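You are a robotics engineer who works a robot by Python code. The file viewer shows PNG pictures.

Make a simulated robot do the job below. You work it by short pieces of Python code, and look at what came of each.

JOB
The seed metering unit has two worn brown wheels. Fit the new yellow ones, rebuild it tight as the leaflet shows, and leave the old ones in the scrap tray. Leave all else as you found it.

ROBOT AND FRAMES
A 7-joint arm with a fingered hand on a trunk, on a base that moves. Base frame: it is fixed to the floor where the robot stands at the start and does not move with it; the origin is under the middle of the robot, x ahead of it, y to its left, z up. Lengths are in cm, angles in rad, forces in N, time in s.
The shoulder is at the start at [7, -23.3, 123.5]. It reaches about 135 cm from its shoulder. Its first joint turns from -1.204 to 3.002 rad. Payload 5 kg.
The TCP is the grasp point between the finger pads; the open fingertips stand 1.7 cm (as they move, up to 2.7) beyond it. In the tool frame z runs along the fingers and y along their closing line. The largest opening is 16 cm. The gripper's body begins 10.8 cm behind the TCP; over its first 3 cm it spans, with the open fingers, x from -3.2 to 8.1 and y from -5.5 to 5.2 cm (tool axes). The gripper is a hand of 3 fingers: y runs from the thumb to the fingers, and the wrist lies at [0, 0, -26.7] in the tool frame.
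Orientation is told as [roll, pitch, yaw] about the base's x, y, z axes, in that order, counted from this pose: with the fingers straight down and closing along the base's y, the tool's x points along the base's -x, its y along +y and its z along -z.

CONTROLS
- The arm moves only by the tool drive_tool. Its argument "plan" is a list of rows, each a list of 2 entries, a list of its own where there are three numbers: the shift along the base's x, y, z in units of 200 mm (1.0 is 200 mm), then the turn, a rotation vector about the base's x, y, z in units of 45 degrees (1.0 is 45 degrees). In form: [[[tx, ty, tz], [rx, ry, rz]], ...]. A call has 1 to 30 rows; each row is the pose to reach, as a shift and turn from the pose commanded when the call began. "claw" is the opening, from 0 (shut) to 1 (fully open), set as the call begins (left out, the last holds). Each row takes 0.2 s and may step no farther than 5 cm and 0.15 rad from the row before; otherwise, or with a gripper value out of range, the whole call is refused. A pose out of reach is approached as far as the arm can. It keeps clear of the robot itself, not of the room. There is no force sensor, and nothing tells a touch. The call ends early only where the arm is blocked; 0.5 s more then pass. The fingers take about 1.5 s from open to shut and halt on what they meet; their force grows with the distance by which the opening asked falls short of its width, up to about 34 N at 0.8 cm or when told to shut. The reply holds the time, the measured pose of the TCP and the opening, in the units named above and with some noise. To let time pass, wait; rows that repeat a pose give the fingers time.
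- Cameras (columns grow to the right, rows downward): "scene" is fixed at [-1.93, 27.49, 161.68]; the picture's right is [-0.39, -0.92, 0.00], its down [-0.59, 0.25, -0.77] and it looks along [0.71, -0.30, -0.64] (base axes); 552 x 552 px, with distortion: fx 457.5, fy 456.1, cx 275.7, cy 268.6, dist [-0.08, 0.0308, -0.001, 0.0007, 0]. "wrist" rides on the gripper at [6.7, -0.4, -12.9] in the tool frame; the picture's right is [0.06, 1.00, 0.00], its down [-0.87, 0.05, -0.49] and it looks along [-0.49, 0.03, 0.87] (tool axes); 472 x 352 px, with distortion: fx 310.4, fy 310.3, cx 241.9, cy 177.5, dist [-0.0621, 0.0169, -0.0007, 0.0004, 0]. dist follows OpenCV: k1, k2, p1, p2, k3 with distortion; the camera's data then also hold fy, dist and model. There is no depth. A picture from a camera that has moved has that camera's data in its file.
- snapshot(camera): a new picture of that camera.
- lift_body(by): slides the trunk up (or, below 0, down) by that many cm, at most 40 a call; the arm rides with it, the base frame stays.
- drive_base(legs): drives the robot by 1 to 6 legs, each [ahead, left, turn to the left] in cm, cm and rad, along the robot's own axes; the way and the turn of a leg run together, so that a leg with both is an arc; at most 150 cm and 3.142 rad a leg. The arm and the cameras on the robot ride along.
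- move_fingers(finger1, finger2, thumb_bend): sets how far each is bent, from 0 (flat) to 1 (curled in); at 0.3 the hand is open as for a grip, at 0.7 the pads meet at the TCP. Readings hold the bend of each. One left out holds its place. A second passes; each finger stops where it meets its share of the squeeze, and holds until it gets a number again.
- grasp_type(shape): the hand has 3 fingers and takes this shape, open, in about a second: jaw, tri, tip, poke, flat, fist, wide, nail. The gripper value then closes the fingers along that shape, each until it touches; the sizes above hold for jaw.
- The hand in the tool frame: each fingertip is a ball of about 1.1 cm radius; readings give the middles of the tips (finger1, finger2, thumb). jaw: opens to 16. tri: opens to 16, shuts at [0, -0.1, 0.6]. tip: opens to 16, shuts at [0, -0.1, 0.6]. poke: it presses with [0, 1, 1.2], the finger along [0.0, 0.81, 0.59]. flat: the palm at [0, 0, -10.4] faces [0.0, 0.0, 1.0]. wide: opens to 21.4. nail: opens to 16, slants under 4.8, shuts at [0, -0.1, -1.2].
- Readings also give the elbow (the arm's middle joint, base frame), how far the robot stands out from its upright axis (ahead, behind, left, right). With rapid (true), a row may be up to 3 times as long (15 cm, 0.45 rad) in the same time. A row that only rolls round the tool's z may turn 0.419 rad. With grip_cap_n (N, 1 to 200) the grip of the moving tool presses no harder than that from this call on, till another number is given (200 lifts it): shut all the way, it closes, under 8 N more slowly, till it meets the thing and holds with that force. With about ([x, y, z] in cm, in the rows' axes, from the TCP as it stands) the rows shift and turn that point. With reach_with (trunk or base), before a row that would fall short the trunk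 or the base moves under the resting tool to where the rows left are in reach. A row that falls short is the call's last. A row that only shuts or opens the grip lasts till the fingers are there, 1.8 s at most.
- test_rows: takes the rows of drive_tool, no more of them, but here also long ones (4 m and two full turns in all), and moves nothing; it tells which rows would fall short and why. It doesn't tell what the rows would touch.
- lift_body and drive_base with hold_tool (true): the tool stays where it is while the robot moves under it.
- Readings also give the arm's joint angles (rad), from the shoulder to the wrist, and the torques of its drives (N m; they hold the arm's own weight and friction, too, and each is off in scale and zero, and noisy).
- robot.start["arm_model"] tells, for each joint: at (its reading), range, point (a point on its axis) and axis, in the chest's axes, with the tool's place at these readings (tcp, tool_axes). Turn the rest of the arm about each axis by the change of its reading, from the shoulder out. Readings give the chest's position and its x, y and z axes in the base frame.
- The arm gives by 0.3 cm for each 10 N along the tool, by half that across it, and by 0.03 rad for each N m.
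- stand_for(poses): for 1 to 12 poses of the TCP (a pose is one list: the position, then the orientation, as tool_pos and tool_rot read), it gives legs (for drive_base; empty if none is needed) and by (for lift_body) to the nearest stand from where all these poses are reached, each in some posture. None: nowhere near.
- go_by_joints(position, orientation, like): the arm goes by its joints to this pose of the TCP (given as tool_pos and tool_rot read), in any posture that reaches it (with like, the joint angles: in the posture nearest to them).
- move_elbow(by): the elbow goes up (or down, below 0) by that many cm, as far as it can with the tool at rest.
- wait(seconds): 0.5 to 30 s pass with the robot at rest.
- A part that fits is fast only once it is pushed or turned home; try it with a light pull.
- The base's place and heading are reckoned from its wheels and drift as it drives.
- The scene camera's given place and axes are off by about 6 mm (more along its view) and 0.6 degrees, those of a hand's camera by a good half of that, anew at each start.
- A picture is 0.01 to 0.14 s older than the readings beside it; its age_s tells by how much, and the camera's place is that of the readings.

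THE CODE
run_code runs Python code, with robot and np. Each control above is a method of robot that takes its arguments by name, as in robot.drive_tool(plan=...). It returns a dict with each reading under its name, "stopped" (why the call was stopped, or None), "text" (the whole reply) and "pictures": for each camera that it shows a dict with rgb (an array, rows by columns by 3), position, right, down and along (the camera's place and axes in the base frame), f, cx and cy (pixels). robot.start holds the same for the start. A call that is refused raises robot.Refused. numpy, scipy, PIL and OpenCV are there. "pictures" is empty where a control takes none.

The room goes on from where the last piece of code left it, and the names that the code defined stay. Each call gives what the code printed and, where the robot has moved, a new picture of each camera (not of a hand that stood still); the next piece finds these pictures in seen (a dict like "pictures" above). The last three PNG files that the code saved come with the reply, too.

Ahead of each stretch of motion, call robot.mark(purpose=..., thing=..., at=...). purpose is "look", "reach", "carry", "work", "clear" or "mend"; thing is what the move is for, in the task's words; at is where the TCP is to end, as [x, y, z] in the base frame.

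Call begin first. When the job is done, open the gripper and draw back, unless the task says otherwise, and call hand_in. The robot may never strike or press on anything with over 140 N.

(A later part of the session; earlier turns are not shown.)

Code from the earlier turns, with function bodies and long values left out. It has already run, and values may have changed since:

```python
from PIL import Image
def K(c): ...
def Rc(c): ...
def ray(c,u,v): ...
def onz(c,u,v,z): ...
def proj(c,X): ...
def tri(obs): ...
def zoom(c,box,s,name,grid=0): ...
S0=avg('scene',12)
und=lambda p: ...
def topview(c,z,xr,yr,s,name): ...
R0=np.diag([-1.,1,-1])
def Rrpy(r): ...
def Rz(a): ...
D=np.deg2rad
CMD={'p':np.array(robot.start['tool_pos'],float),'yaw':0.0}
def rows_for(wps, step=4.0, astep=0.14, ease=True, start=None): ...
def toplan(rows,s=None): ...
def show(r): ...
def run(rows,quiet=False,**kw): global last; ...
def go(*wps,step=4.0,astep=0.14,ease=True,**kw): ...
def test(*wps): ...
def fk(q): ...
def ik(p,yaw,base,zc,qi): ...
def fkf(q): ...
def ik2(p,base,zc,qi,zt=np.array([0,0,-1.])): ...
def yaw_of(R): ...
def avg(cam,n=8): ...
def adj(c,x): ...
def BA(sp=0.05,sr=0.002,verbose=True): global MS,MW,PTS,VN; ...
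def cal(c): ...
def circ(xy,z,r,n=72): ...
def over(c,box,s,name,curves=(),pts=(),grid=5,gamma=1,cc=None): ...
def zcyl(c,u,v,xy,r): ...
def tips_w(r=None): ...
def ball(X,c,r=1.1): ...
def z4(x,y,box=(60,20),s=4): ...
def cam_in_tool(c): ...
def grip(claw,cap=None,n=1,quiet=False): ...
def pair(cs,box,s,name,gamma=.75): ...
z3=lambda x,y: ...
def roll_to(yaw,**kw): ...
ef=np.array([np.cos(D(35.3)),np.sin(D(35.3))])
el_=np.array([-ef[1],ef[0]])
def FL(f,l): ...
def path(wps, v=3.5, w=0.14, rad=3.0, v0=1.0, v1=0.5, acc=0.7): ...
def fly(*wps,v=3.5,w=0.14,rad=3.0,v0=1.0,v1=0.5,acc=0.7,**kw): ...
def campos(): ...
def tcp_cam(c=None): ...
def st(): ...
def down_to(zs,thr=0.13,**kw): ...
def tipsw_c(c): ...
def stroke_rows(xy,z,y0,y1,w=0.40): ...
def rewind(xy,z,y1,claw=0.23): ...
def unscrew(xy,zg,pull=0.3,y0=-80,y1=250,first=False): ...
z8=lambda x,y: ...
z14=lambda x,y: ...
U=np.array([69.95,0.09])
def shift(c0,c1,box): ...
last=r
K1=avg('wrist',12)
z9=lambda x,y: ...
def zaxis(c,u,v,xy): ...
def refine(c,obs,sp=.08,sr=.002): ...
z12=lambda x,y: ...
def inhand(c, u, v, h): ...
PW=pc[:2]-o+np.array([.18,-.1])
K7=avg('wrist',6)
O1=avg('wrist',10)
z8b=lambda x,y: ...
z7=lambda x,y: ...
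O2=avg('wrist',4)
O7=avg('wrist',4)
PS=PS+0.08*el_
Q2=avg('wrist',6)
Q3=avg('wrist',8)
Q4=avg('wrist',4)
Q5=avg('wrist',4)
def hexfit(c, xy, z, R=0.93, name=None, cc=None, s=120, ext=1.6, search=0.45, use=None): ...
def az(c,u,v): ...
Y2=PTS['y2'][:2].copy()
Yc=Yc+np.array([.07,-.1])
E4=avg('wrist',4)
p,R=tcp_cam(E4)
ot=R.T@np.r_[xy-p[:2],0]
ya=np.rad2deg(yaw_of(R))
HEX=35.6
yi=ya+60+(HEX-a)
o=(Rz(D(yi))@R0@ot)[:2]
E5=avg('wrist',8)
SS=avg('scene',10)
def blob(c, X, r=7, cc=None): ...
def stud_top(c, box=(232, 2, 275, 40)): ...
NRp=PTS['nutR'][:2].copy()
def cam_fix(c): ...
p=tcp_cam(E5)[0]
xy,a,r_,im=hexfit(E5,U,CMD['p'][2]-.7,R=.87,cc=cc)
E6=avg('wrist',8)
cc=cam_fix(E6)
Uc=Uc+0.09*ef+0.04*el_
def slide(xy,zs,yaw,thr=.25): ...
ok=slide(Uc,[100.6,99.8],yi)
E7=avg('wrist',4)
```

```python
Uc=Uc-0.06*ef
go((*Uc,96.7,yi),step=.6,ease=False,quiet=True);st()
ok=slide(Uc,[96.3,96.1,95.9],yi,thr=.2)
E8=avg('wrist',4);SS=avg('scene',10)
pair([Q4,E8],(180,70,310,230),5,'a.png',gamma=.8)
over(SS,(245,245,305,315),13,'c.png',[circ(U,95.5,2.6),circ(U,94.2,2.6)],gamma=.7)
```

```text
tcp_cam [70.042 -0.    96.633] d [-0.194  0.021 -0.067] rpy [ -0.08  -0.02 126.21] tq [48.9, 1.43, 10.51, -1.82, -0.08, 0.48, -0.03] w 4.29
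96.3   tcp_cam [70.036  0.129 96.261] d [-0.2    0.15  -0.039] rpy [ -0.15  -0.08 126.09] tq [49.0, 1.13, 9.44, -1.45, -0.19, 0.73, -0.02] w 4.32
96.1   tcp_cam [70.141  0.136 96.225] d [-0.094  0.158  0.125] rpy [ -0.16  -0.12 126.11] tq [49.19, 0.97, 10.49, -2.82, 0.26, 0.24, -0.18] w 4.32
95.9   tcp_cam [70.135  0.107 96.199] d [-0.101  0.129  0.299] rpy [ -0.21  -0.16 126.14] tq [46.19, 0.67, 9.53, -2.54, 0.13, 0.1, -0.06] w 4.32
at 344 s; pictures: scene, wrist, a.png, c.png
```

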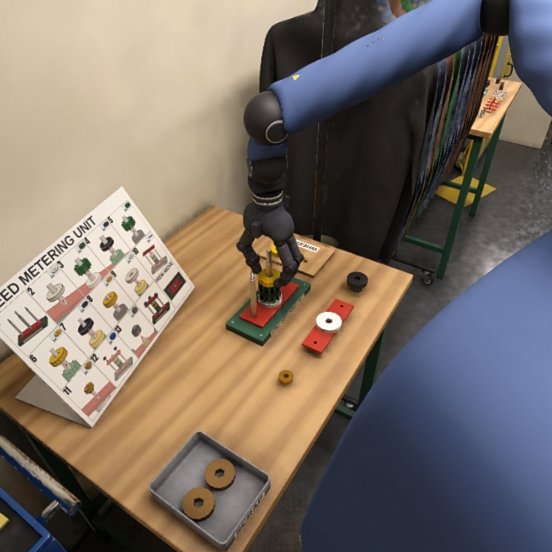

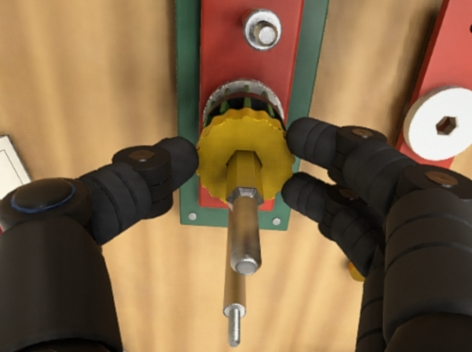

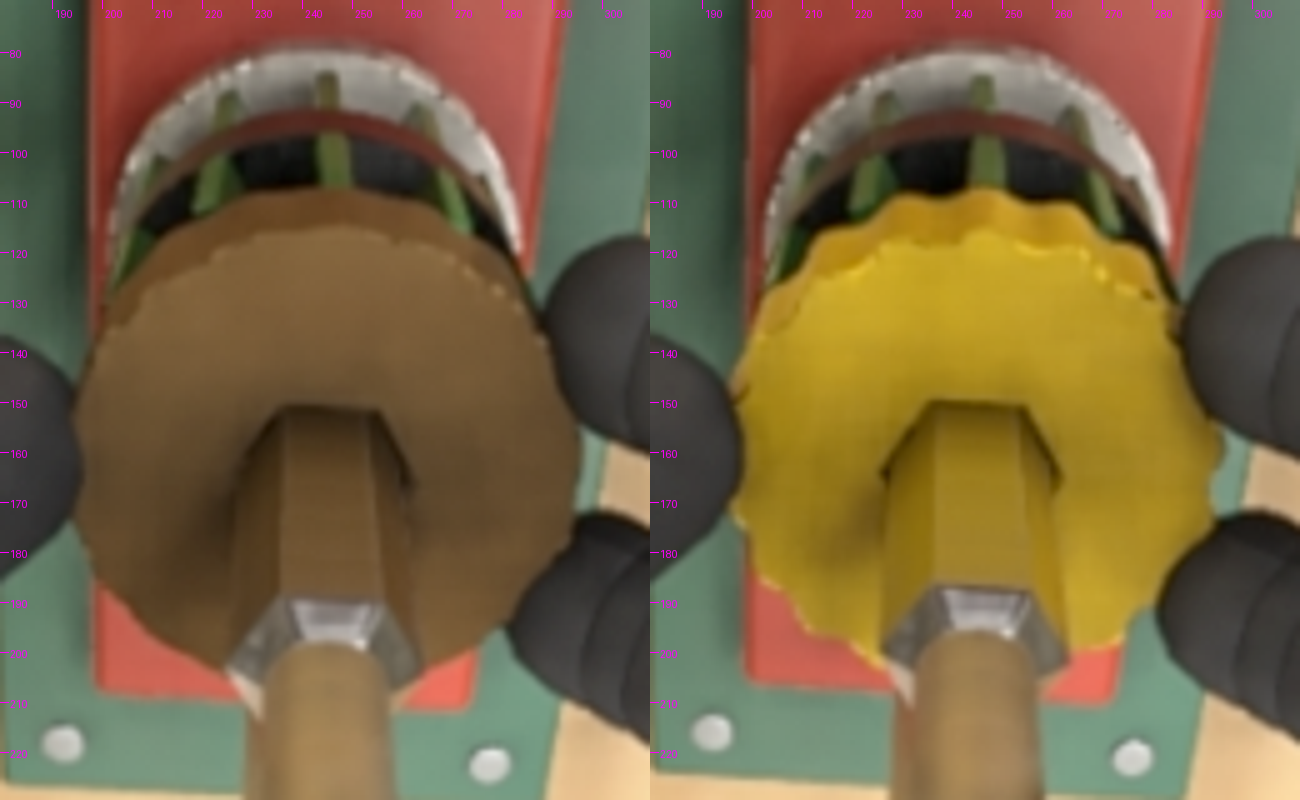

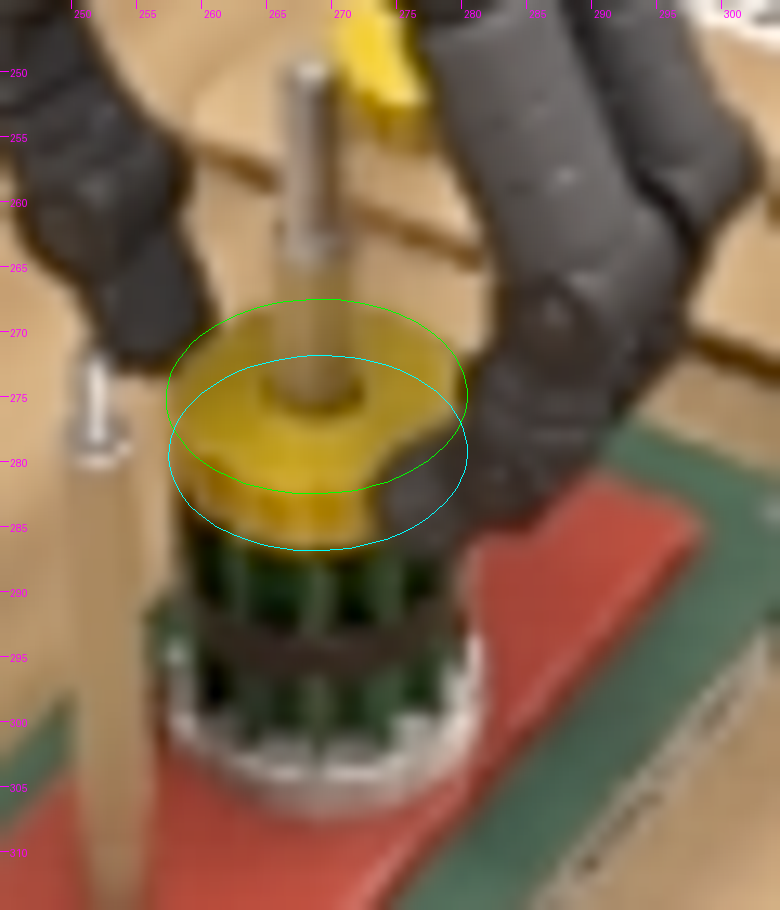

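```python
robot.mark(purpose='clear',thing='first new yellow wheel',at=[*U,106])
run([np.r_[Uc,96.15,CMD['yaw']]]*3,claw=0.41,quiet=True)
robot.mark(purpose='reach',thing='black spacer',at=[*PS,88.3])
fly((*Uc,107.5,125.4),(*PS,107.5,125.4),(*PS,88.3,125.4),rad=4,acc=.5);st()
F1=avg('wrist',6)
p,R=tcp_cam(F1);xy,a,r_,im=hexfit(F1,p[:2],87.95,R=.9);print(R.T@np.r_[xy-p[:2],0],a,r_)
pair([Q2,F1],(170,90,320,230),5,'a.png',gamma=.6)
SS=avg('scene',10);over(SS,(245,245,305,315),13,'c.png',[circ(U,95.5,2.6),circ(U,94.2,2.6)],gamma=.7)
```

```text
t 349.7 pos [68.3, -22.32, 88.25] rot [-0.001, -0.002, 2.186] w 6.52 stop None
  cmd [ 68.294 -22.294  88.3  ] 125.4 tips [[1.46, 4.28, 0.53], [-1.55, 4.27, 0.52], [0.01, -4.46, 0.51]] 
  q [1.85, 0.677, -2.18, 1.988, -1.094, 0.028, -0.934] tq [46.03, -2.23, 11.0, -0.96, 0.24, -0.16, -0.06]
   tcp_cam [ 68.141 -22.238  88.26 ] d [-0.154  0.056 -0.04 ] rpy [ -0.04  -0.07 125.3 ] tq [46.03, -2.23, 11.0, -0.96, 0.24, -0.16, -0.06] w 6.52
[ 0.006  0.167 -0.   ] 33.87857741379707 0.9110668939680742
at 350 s; pictures: scene, wrist, a.png, c.png
```

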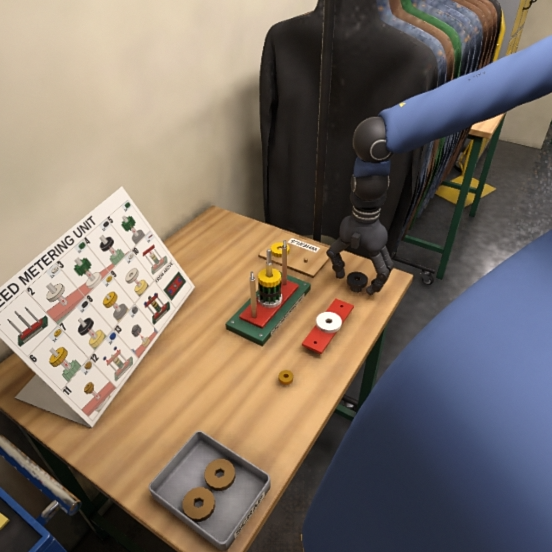

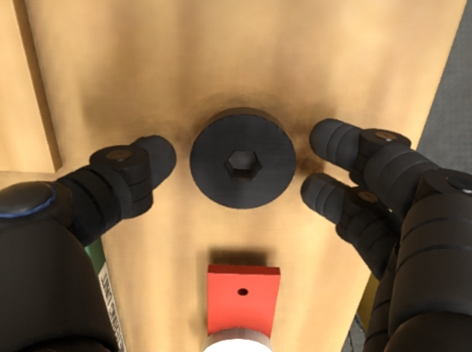

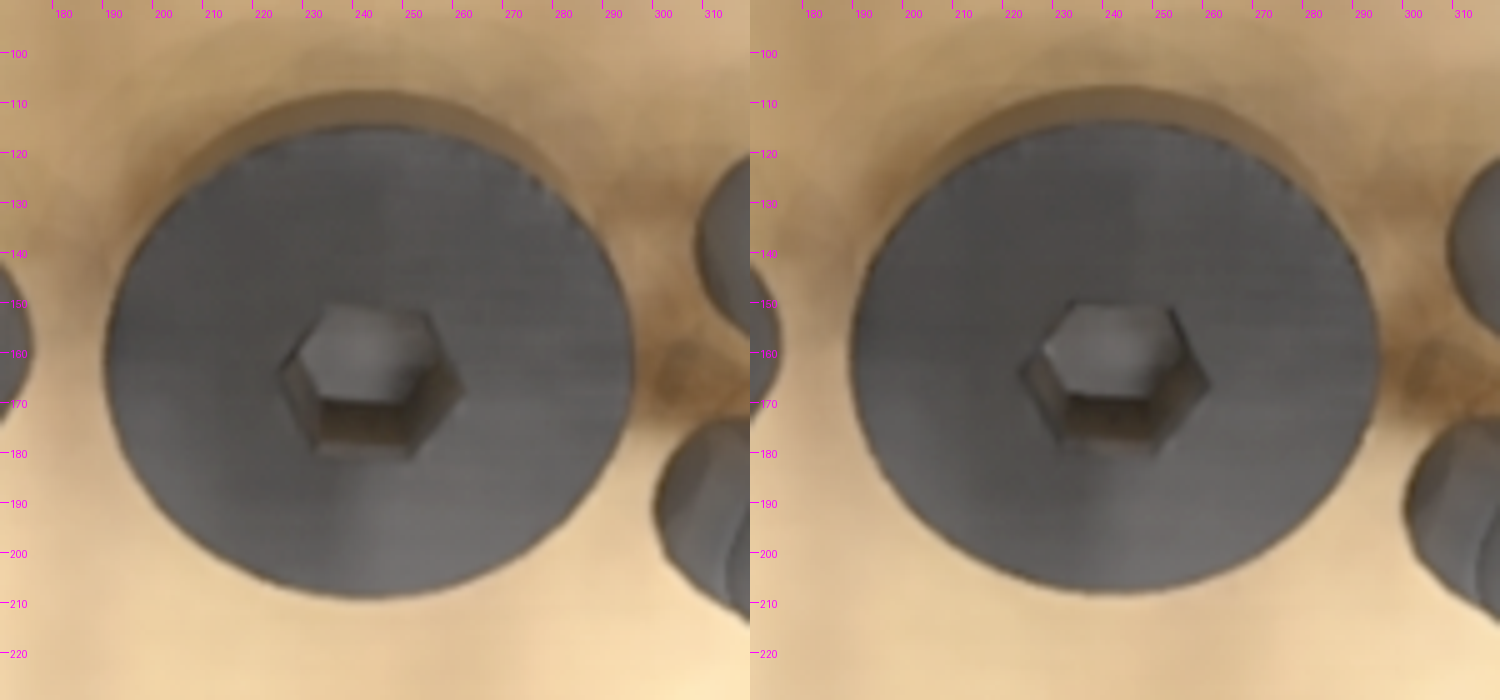

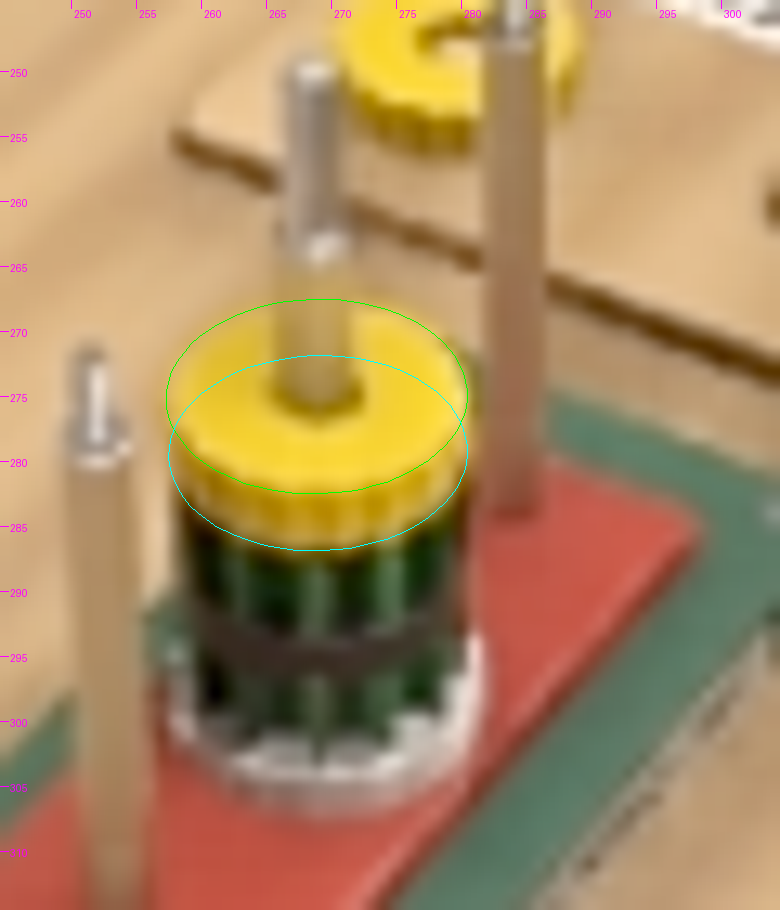

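```python
grip(0.0,cap=15,quiet=True);st()
robot.mark(purpose='carry',thing='black spacer, onto the shaft',at=[*U,97.1])
def held_hex(c,h,R=.9):
    p,Rt=tcp_cam(c);xy,a,r_,im=hexfit(c,p[:2],p[2]+h,R=R);ot=Rt.T@np.r_[xy-p[:2],0];ya=np.rad2deg(yaw_of(Rt));print(' in hand',ot,'hex',round(a,1),'at yaw',round(ya,1),'R',round(r_,2));return ot,a,ya,im
F2=avg('wrist',6);ot,a,ya,im1=held_hex(F2,-.33)
yi=ya+(HEX-a);o=(Rz(D(yi))@R0@ot)[:2];BIAS=np.array([.12,-.15]);Uc=U-o+BIAS;print(yi,Uc)
fly((*PS,107,yi),(*Uc,107,yi),(*Uc,105.0,yi),rad=4,v0=.6);st()
F3=avg('wrist',8);ot2,a2,ya2,im2=held_hex(F3,-.33)
cc=cam_fix(F3);xy,a,r_,im=hexfit(F3,U,CMD['p'][2]-.33,R=.9,cc=cc);print('bore - shaft',xy-U,a)
if np.linalg.norm(xy-U)<.4:
    Uc=Uc-0.7*(xy-U)
    go((*Uc,101.2,yi),step=.8);st()
F4=avg('wrist',8);cc=cam_fix(F4)
over(F4,(190,110,300,220),8,'a.png',[circ(U,102.64,.33),circ(U,CMD['p'][2]-.33,.5)],cc=cc,grid=10,gamma=.6)
Image.fromarray(np.hstack([im1,im2])).save('b.png')
```

```text
tcp_cam [ 68.124 -22.217  88.29 ] d [-0.17   0.078 -0.01 ] rpy [ -0.06  -0.07 125.32] tq [46.09, -3.84, 10.53, -1.83, 0.08, -0.13, -0.04] w 4.43
 in hand [-0.042  0.185 -0.   ] hex 34.6 at yaw 125.3 R 0.95
126.31581401631746 [70.244  0.015]
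t 355.3 pos [70.31, 0.01, 104.82] rot [-0.002, -0.002, 2.203] w 4.3 stop None
  cmd [ 70.244   0.015 105.   ] 126.3 tips [[1.51, 3.26, 0.52], [-1.43, 3.17, 0.6], [-0.01, -3.25, 0.46]] 
  q [1.984, 0.344, -1.96, 1.888, -1.218, 0.288, -0.682] tq [48.82, 1.17, 10.85, -4.0, 0.11, -0.07, 0.01]
   tcp_cam [ 70.067   0.153 104.969] d [-0.177  0.138 -0.031] rpy [ -0.13  -0.24 126.26] tq [48.82, 1.17, 10.85, -4.0, 0.11, -0.07, 0.01] w 4.3
 in hand [ 0.056  0.286 -0.001] hex 32.9 at yaw 126.3 R 0.87
bore - shaft [ 0.063 -0.187] 32.977915691857916
t 356.9 pos [70.29, 0.19, 101.25] rot [0.0, -0.002, 2.203] w 4.3 stop None
  cmd [ 70.2     0.146 101.2  ] 126.3 tips [[1.51, 3.26, 0.52], [-1.43, 3.17, 0.6], [-0.01, -3.25, 0.46]] 
  q [1.941, 0.333, -1.988, 1.885, -1.189, 0.241, -0.677] tq [50.32, 0.81, 12.41, -2.79, 0.13, -0.09, -0.06]
   tcp_cam [ 70.099   0.202 101.246] d [-0.101  0.056  0.046] rpy [ -0.04  -0.22 126.2 ] tq [50.32, 0.81, 12.41, -2.79, 0.13, -0.09, -0.06] w 4.3
at 357 s; pictures: scene, wrist, a.png, b.png
```

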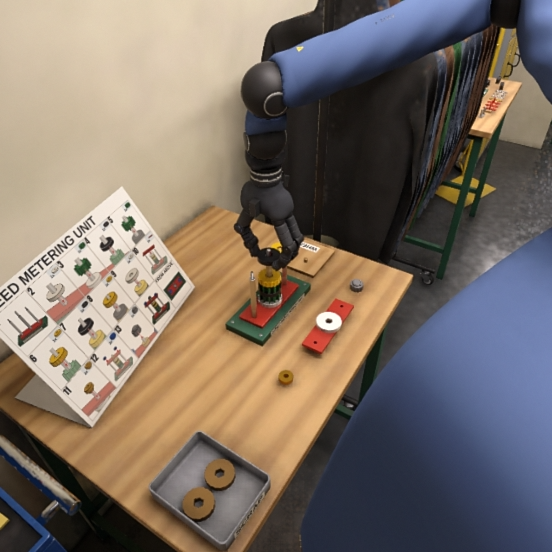

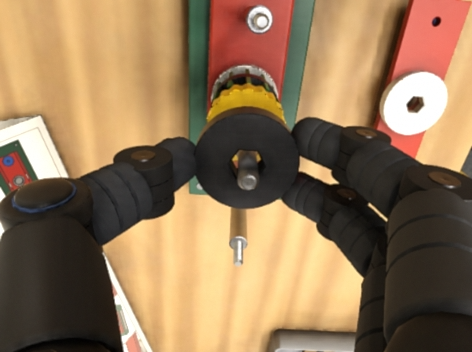

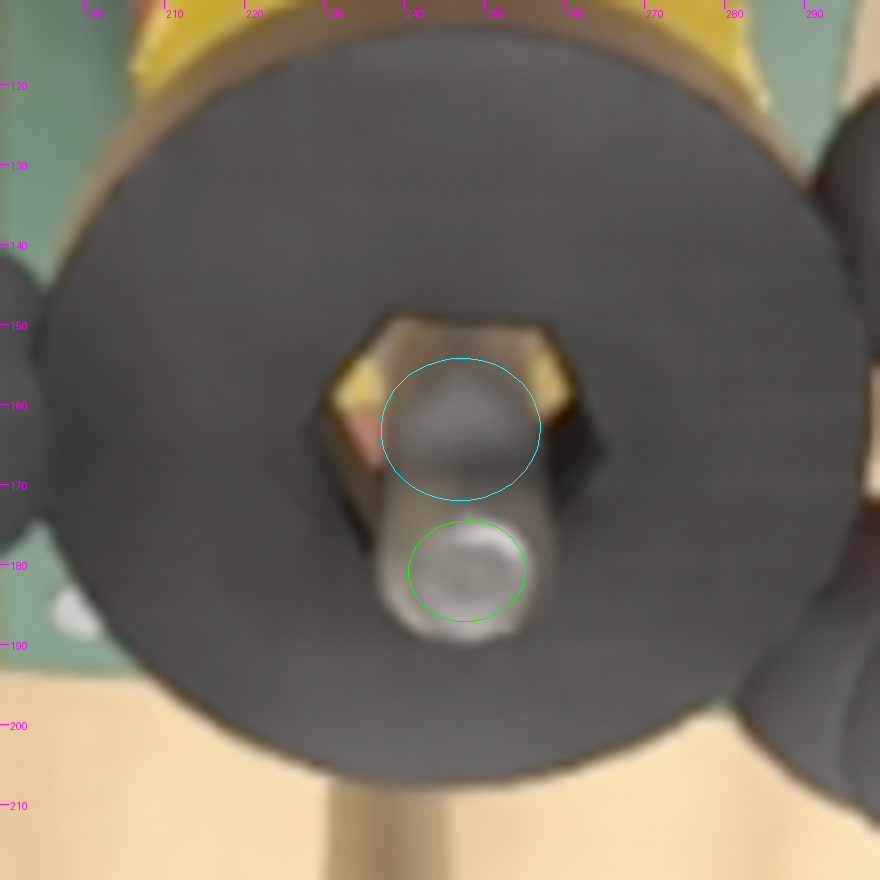

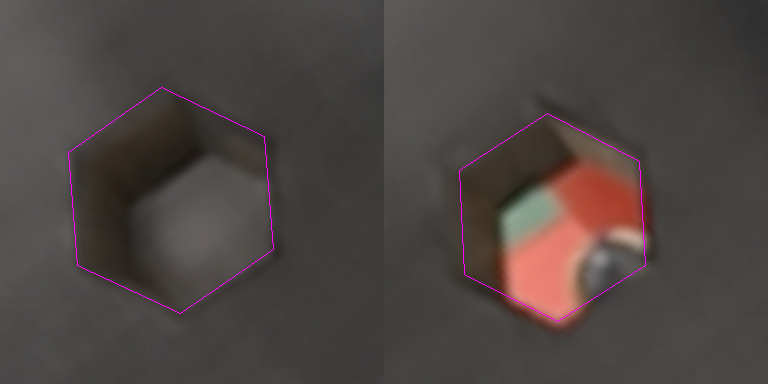

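```python
yi+=0.8
Uc=Uc-0.03*ef-0.03*el_
ok=slide(Uc,[100.2,99.5],yi)
if ok:
    go((*Uc,97.5,yi),step=.6,ease=False,quiet=True);st()
    slide(Uc,[97.1,96.9],yi,thr=.2)
F5=avg('wrist',4);SS=avg('scene',10)
pair([O7,F5],(180,70,310,230),5,'a.png',gamma=.6)
over(SS,(245,245,305,315),13,'c.png',[circ(U,96.75,2.6),circ(U,95.5,2.6)],gamma=.6)
```

```text
100.2   tcp_cam [ 70.001   0.203 100.222] d [-0.192  0.099  0.022] rpy [ -0.14  -0.26 127.1 ] tq [49.59, 1.09, 10.58, -3.04, 0.12, -0.17, -0.06] w 4.17
99.5   tcp_cam [69.979  0.322 99.592] d [-0.214  0.218  0.092] rpy [ -0.08  -0.34 127.19] tq [52.31, 3.34, 10.33, -4.93, -0.52, -1.76, -0.06] w 4.15
   tcp_cam [69.93   0.283 97.553] d [-0.262  0.178  0.053] rpy [ -0.08  -0.28 127.05] tq [50.36, 2.58, 9.29, -4.14, -1.14, -1.59, -0.01] w 4.15
97.1   tcp_cam [70.002  0.293 97.232] d [-0.191  0.189  0.132] rpy [ -0.09  -0.33 127.2 ] tq [49.97, 3.3, 10.13, -4.72, -0.68, -1.43, -0.03] w 4.15
96.9   tcp_cam [69.842  0.199 97.024] d [-0.35   0.094  0.124] rpy [ -0.1   -0.45 127.14] tq [50.82, 2.04, 10.04, -3.6, -0.83, -1.47, -0.04] w 4.15
at 362 s; pictures: scene, wrist, a.png, c.png
```

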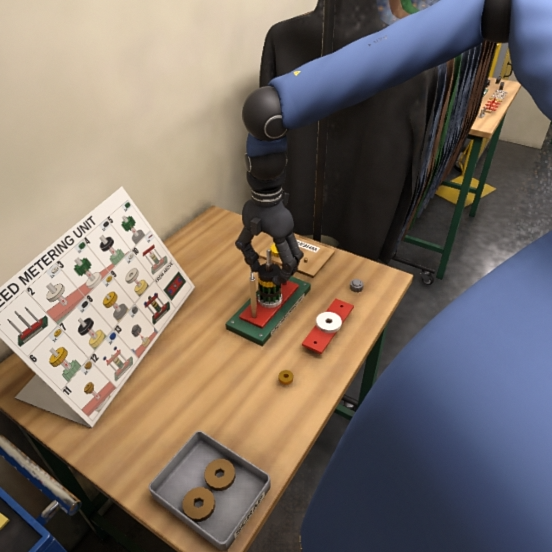

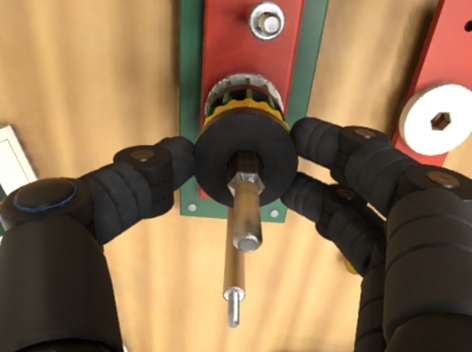

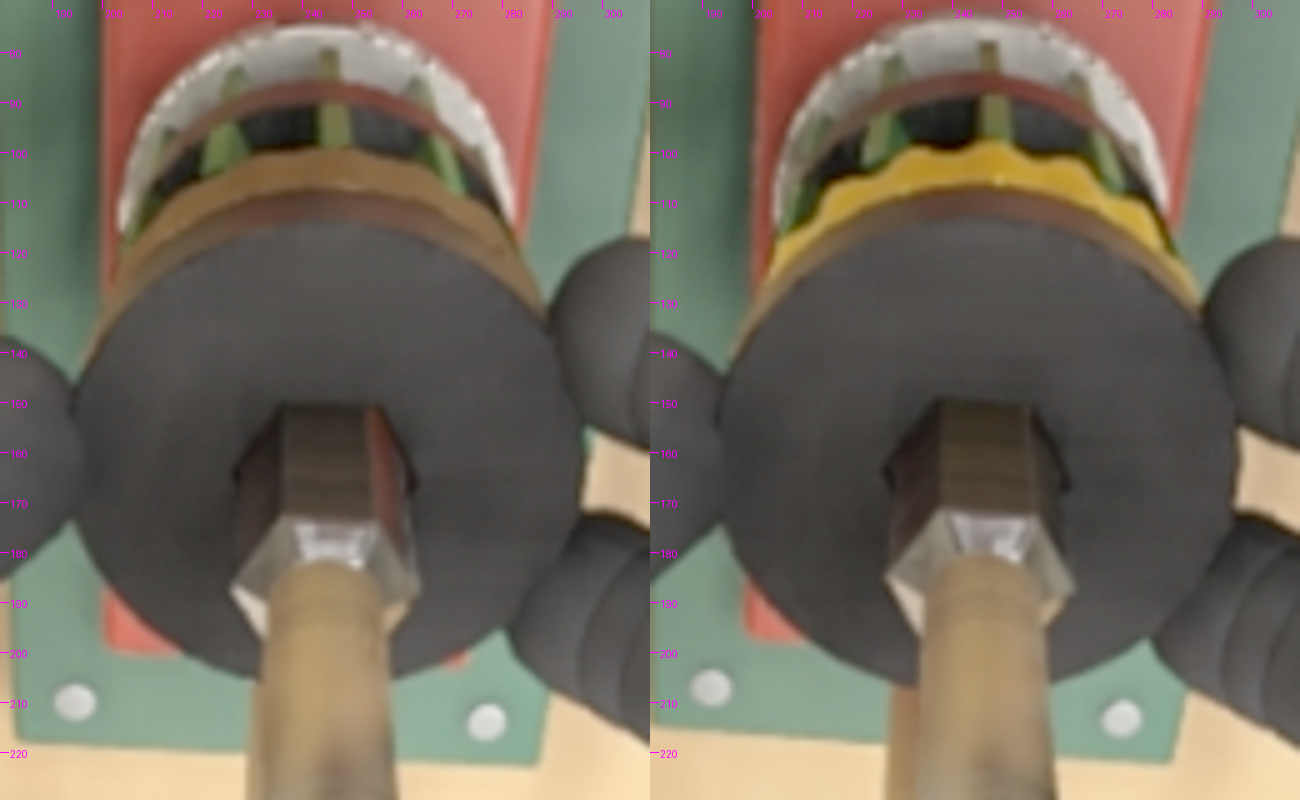

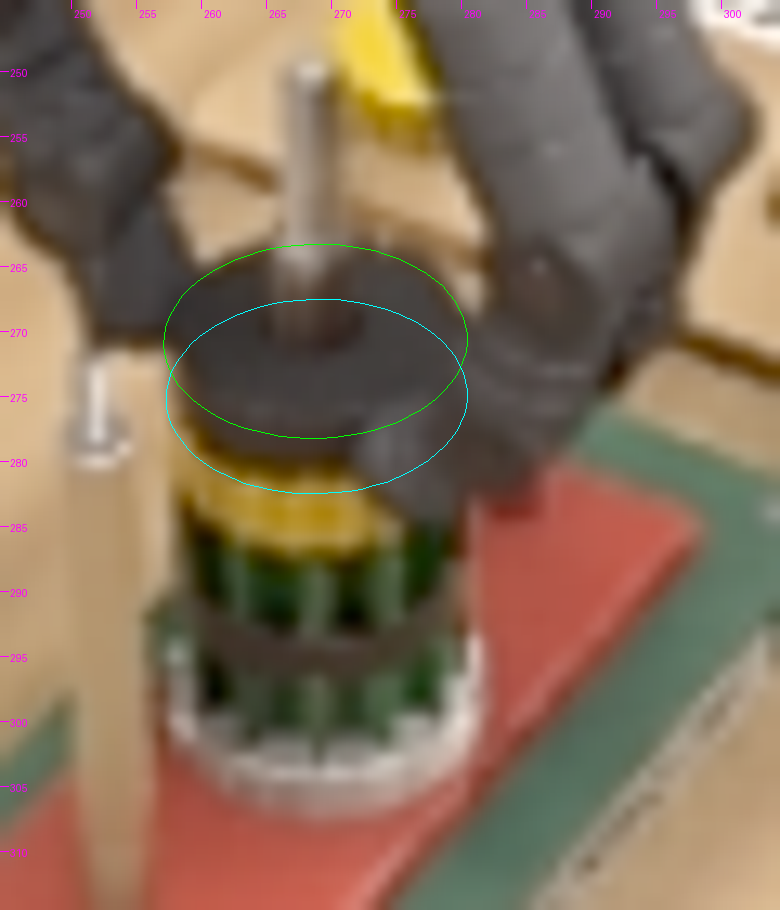

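```python
Uc=Uc-0.1*ef
slide(Uc,[96.65],yi)
robot.mark(purpose='clear',thing='black spacer',at=[*U,106])
run([np.r_[Uc,96.9,CMD['yaw']]]*3,claw=0.39,quiet=True)
Yc=Y2+np.array([.15,-.2])
robot.mark(purpose='reach',thing='second new yellow wheel',at=[*Y2,88.0])
fly((*Uc,107.5,125.4),(*Yc,107.5,75),(*Yc,91,65.6),rad=4,acc=.6);st()
J1=avg('wrist',8);SS=avg('scene',12)
p,R=tcp_cam(J1);xy,a,r_,im=hexfit(J1,Y2,87.33,R=.87);print(xy,R.T@np.r_[xy-p[:2],0],a,r_)
over(J1,(110,30,380,260),4,'a.png',[circ(Y2,87.33,2.6),circ(Y2,85.9,2.6)],grid=10,gamma=.8)
pair([S0,SS],(250,250,295,315),14,'c.png',gamma=.6)
```

```text
96.65   tcp_cam [69.936  0.289 96.63 ] d [-0.175  0.243 -0.02 ] rpy [ -0.18  -0.42 127.21] tq [50.59, 2.86, 9.26, -3.83, -1.33, -1.26, -0.01] w 4.15
t 367.5 pos [88.46, -10.45, 91.05] rot [0.002, 0.0, 1.147] w 6.26 stop None
  cmd [ 88.449 -10.428  91.   ] 65.6 tips [[1.46, 4.15, 0.67], [-1.52, 4.15, 0.58], [-0.06, -4.31, 0.49]] 
  q [1.761, 0.354, -2.059, 1.414, -1.178, 0.236, -0.082] tq [58.98, 1.15, 11.55, -3.35, 0.13, -0.16, -0.23]
   tcp_cam [ 88.256 -10.393  91.011] d [-0.194  0.035  0.011] rpy [ 0.1  -0.07 65.66] tq [58.98, 1.15, 11.55, -3.35, 0.13, -0.16, -0.23] w 6.26
[ 88.147 -10.272] [-0.065  0.149  0.   ] 35.22053133222604 0.8537289720725557
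at 367 s; pictures: scene, wrist, a.png, c.png
```

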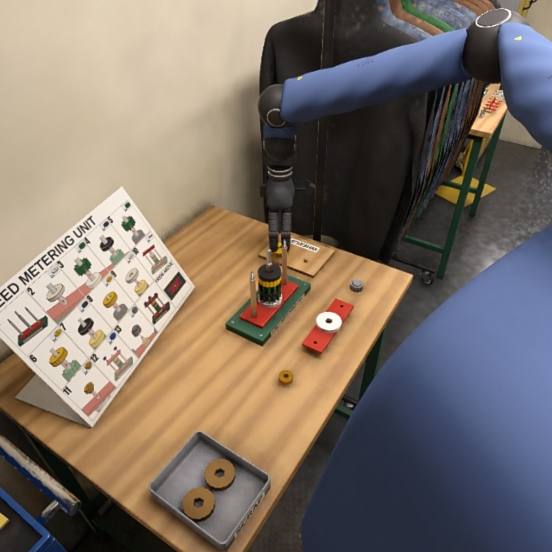

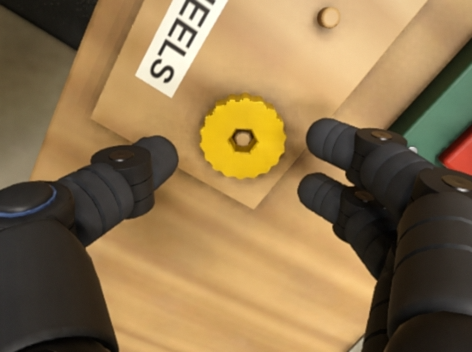

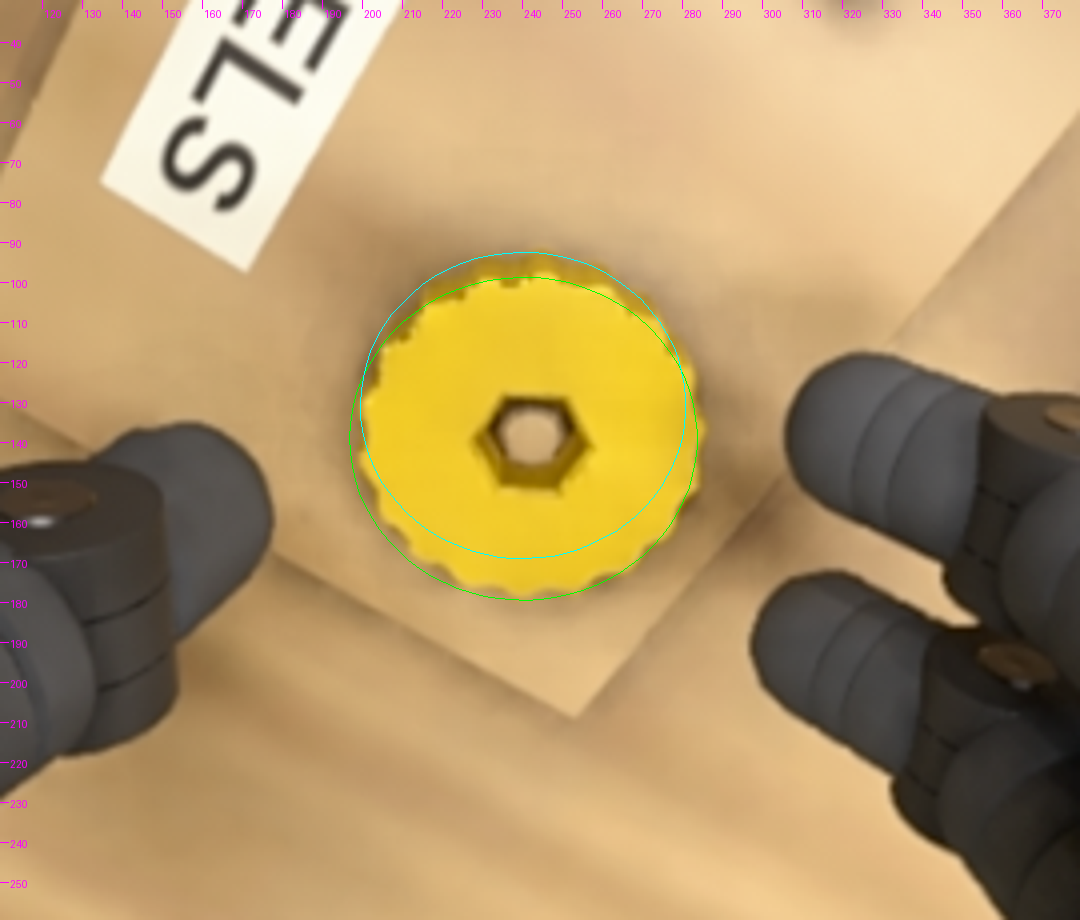

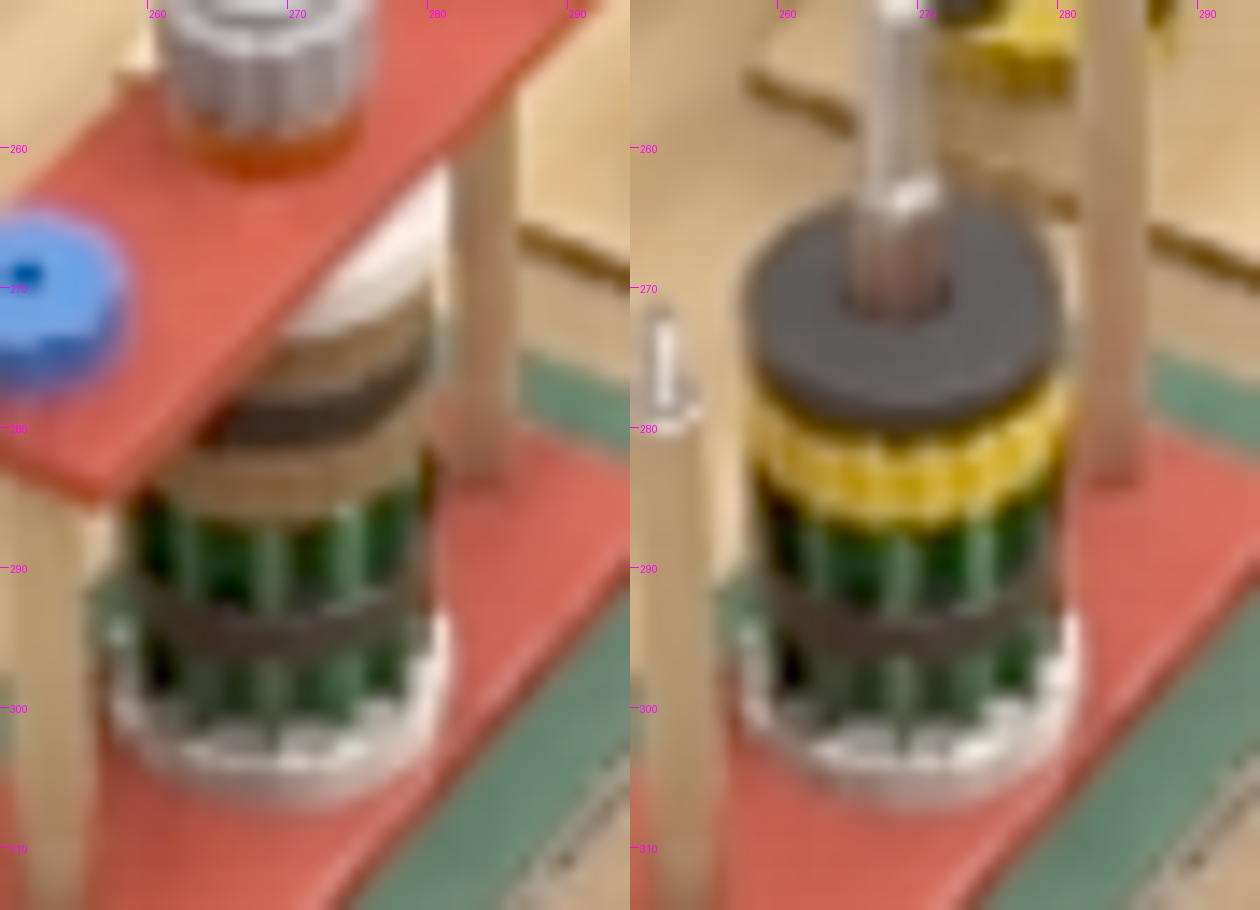

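```python
go((*Yc,88.0,65.6),step=1.0,quiet=True);st()
grip(0.0,cap=14,quiet=True);st()
robot.mark(purpose='carry',thing='second new yellow wheel, onto the shaft',at=[*U,98.75])
go((*Yc,90.4,65.6),step=.5,ease=False,quiet=True);st()
J2=avg('wrist',6);ot,a,ya,im1=held_hex(J2,-.7,R=.87)
print(shift(E4,J2,(222,140,268,185)))
if np.linalg.norm(ot)<.5 and last['width']>4:
    yi=ya+60+(HEX-a);o=(Rz(D(yi))@R0@ot)[:2];BIAS=np.array([.1,-.13]);Uc=U-o+BIAS;print(yi,Uc)
    fly((*Yc,107.3,85),(*Uc,107.3,yi),(*Uc,105.4,yi),rad=4);st()
    J3=avg('wrist',8);cc=cam_fix(J3);xy,a,r_,im=hexfit(J3,U,CMD['p'][2]-.7,R=.87,cc=cc);print('bore - shaft',xy-U,a)
    if np.linalg.norm(xy-U)<.4:
        Uc=Uc-0.5*(xy-U)
        go((*Uc,101.6,yi),step=.8);st()
J4=avg('wrist',8);cc=cam_fix(J4)
over(J4,(190,110,300,220),8,'a.png',[circ(U,102.64,.33),circ(U,CMD['p'][2]-.7,.5)],cc=cc,grid=10,gamma=.8)
```

```text
tcp_cam [ 88.345 -10.459  87.934] d [-0.104 -0.031 -0.066] rpy [ 0.02 -0.02 65.68] tq [59.04, 0.38, 10.84, -2.96, -0.03, -0.16, -0.12] w 6.26
   tcp_cam [ 88.344 -10.446  87.957] d [-0.105 -0.018 -0.043] rpy [-0.01 -0.05 65.68] tq [57.93, 0.98, 10.87, -3.77, 0.14, -0.01, -0.14] w 4.25
   tcp_cam [ 88.447 -10.244  90.34 ] d [-0.002  0.184 -0.06 ] rpy [ 0.1  -0.06 65.65] tq [57.85, -0.74, 10.54, -2.78, -0.13, 0.21, -0.16] w 4.23
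 in hand [-0.142  0.142  0.   ] hex 35.7 at yaw 65.7 R 0.85
[-1.63  1.23  0.99]
125.55430208362449 [70.248 -0.073]
t 375.0 pos [70.33, 0.06, 105.39] rot [0.0, -0.005, 2.188] w 4.22 stop None
  cmd [ 70.248  -0.073 105.4  ] 125.6 tips [[1.54, 2.96, 0.72], [-1.4, 3.17, 0.6], [0.02, -3.42, 0.56]] 
  q [2.016, 0.335, -1.998, 1.89, -1.18, 0.312, -0.661] tq [49.79, 2.45, 11.21, -3.69, 0.17, -0.22, -0.15]
   tcp_cam [ 70.245   0.061 105.357] d [-0.003  0.135 -0.043] rpy [  0.02  -0.38 125.45] tq [49.79, 2.45, 11.21, -3.69, 0.17, -0.22, -0.15] w 4.22
bore - shaft [0.096 0.05 ] 35.96133783623805
t 376.7 pos [70.24, -0.08, 101.63] rot [-0.001, -0.008, 2.188] w 4.22 stop None
  cmd [ 70.2    -0.098 101.6  ] 125.6 tips [[1.54, 2.96, 0.72], [-1.4, 3.17, 0.6], [0.02, -3.42, 0.56]] 
  q [1.967, 0.332, -2.016, 1.888, -1.161, 0.26, -0.661] tq [49.64, 1.11, 11.21, -4.28, 0.07, -0.15, -0.02]
   tcp_cam [ 70.072   0.052 101.557] d [-0.128  0.151 -0.043] rpy [  0.01  -0.46 125.5 ] tq [49.64, 1.11, 11.21, -4.28, 0.07, -0.15, -0.02] w 4.22
at 377 s; pictures: scene, wrist, a.png
```

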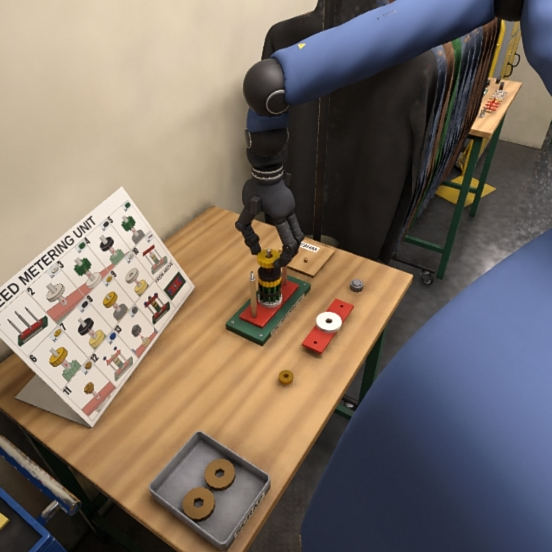

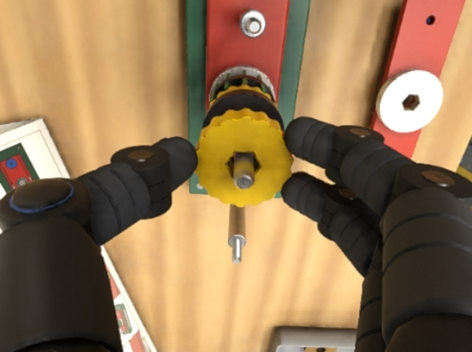

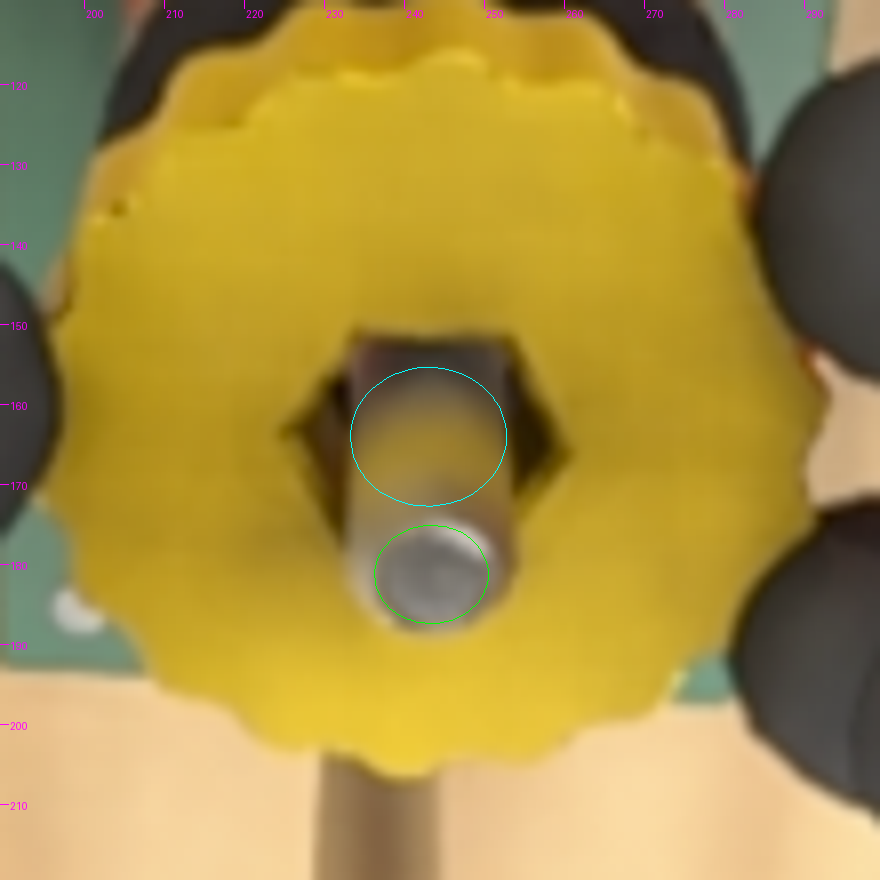

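```python
ok=slide(Uc,[100.6,99.8],yi)
if ok: slide(Uc,[99.0,98.7,98.45],yi,thr=.2)
J5=avg('wrist',4);SS=avg('scene',10)
pair([O2,J5],(180,70,310,230),5,'a.png',gamma=.8)
over(SS,(245,245,305,315),13,'c.png',[circ(U,98.05,2.6),circ(U,96.75,2.6)],gamma=.6)
```

```text
100.6   tcp_cam [ 70.106  -0.109 100.608] d [-0.094 -0.01   0.008] rpy [  0.03  -0.22 125.44] tq [49.95, 1.07, 11.42, -3.27, 0.23, 0.17, -0.21] w 4.22
99.8   tcp_cam [70.093 -0.015 99.691] d [-0.106  0.083 -0.109] rpy [ -0.05  -0.42 125.34] tq [49.9, 2.08, 10.47, -2.38, -0.01, 0.0, -0.05] w 4.22
99.0   tcp_cam [70.133 -0.074 98.897] d [-0.067  0.024 -0.103] rpy [  0.04  -0.37 125.45] tq [49.79, 0.94, 10.73, -3.59, 0.06, -0.18, -0.09] w 4.22
98.7   tcp_cam [70.048  0.015 98.726] d [-0.152  0.113  0.026] rpy [ -0.06  -0.37 125.39] tq [48.32, 0.91, 10.43, -3.44, 0.23, -0.01, -0.06] w 4.22
98.45   tcp_cam [70.046  0.001 98.686] d [-0.154  0.099  0.236] rpy [ -0.12  -0.38 125.41] tq [46.71, 2.78, 9.5, -3.2, -0.2, 0.06, -0.06] w 4.22
at 381 s; pictures: scene, wrist, a.png, c.png
```

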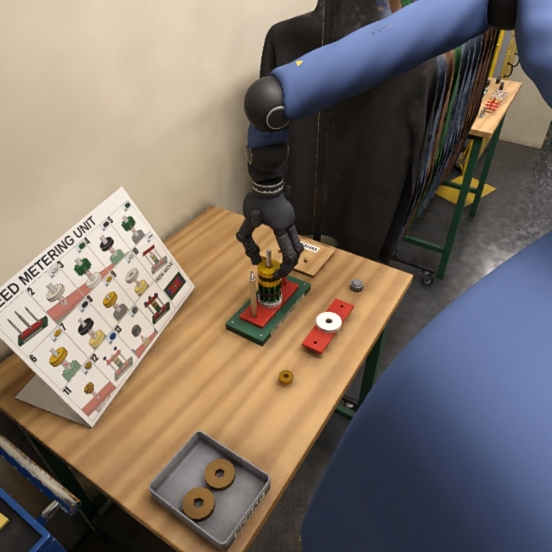

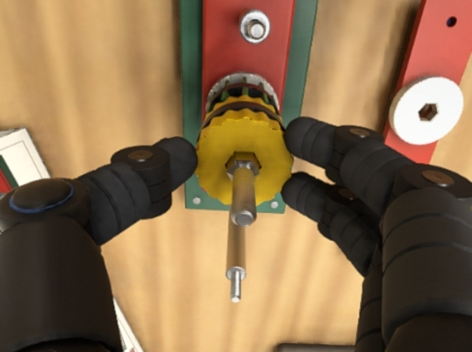

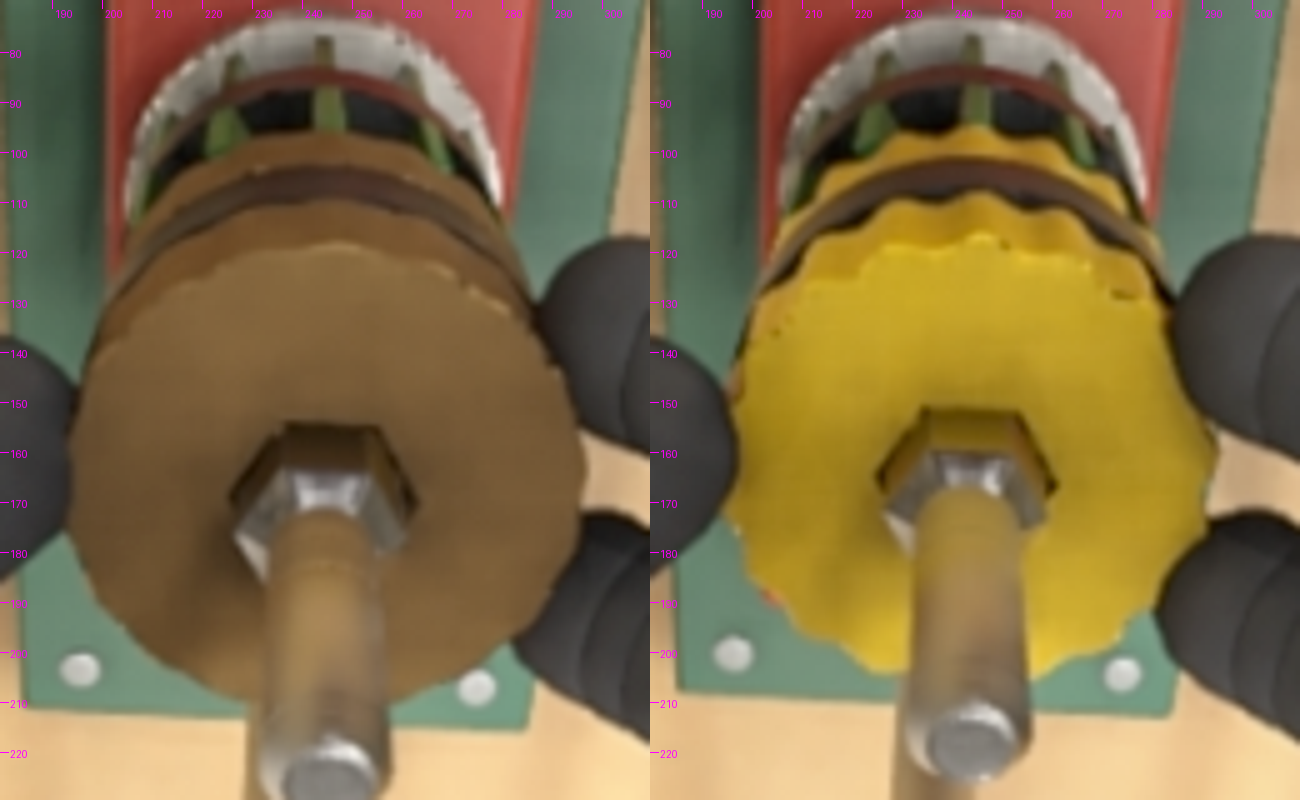

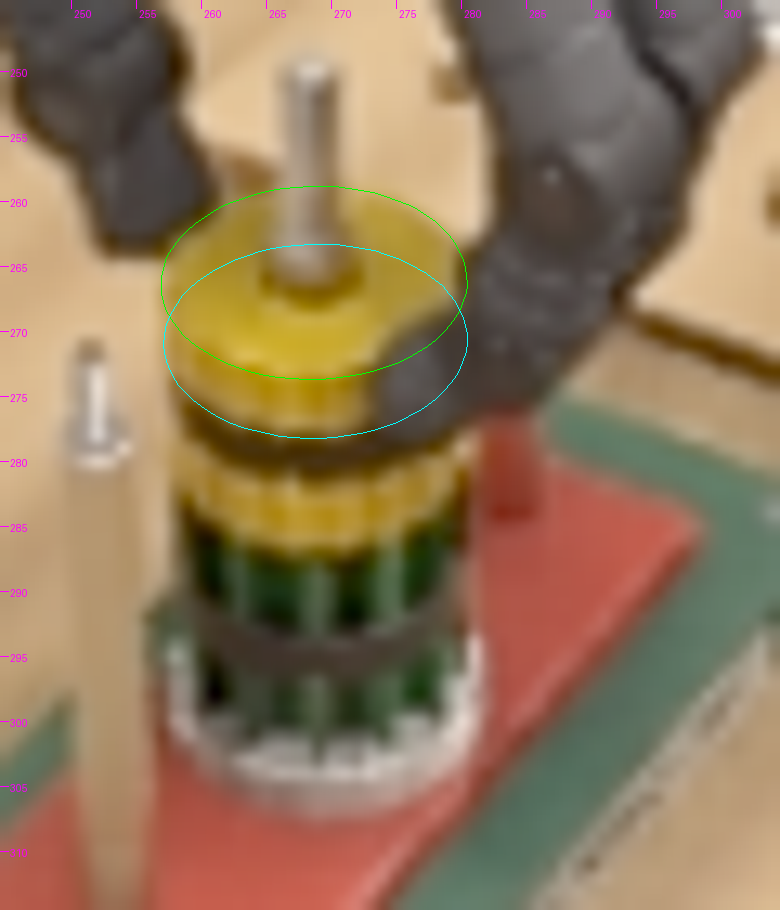

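```python
robot.mark(purpose='clear',thing='second new yellow wheel',at=[*U,106])
run([np.r_[Uc,98.7,CMD['yaw']]]*3,claw=0.45,quiet=True)
robot.mark(purpose='reach',thing='white disc',at=[*PW,88.3])
fly((*Uc,107.5,125.4),(*PW,107.5,125.4),(*PW,88.3,125.4),rad=4,acc=.5);st()
M1=avg('wrist',6);ot,a,ya,im1=held_hex(M1,-.1)
pair([K7,M1],(150,0,340,300),3,'a.png')
SS=avg('scene',12);pair([S0,SS],(250,250,295,315),14,'c.png',gamma=.6)
```

```text
t 385.9 pos [58.29, -9.41, 88.3] rot [0.003, -0.001, 2.188] w 7.18 stop None
  cmd [58.326 -9.389 88.3  ] 125.4 tips [[1.49, 4.72, 0.74], [-1.47, 4.57, 0.74], [-0.02, -4.88, 0.48]] 
  q [1.829, 0.483, -2.128, 2.173, -1.091, -0.047, -0.574] tq [43.62, -0.48, 9.72, 0.47, -0.02, 0.0, -0.03]
   tcp_cam [58.162 -9.308 88.287] d [-0.165  0.081 -0.013] rpy [  0.11  -0.04 125.47] tq [43.62, -0.48, 9.72, 0.47, -0.02, 0.0, -0.03] w 7.18
 in hand [-0.192  0.042  0.   ] hex 35.4 at yaw 125.5 R 0.85
at 386 s; pictures: scene, wrist, a.png, c.png
```

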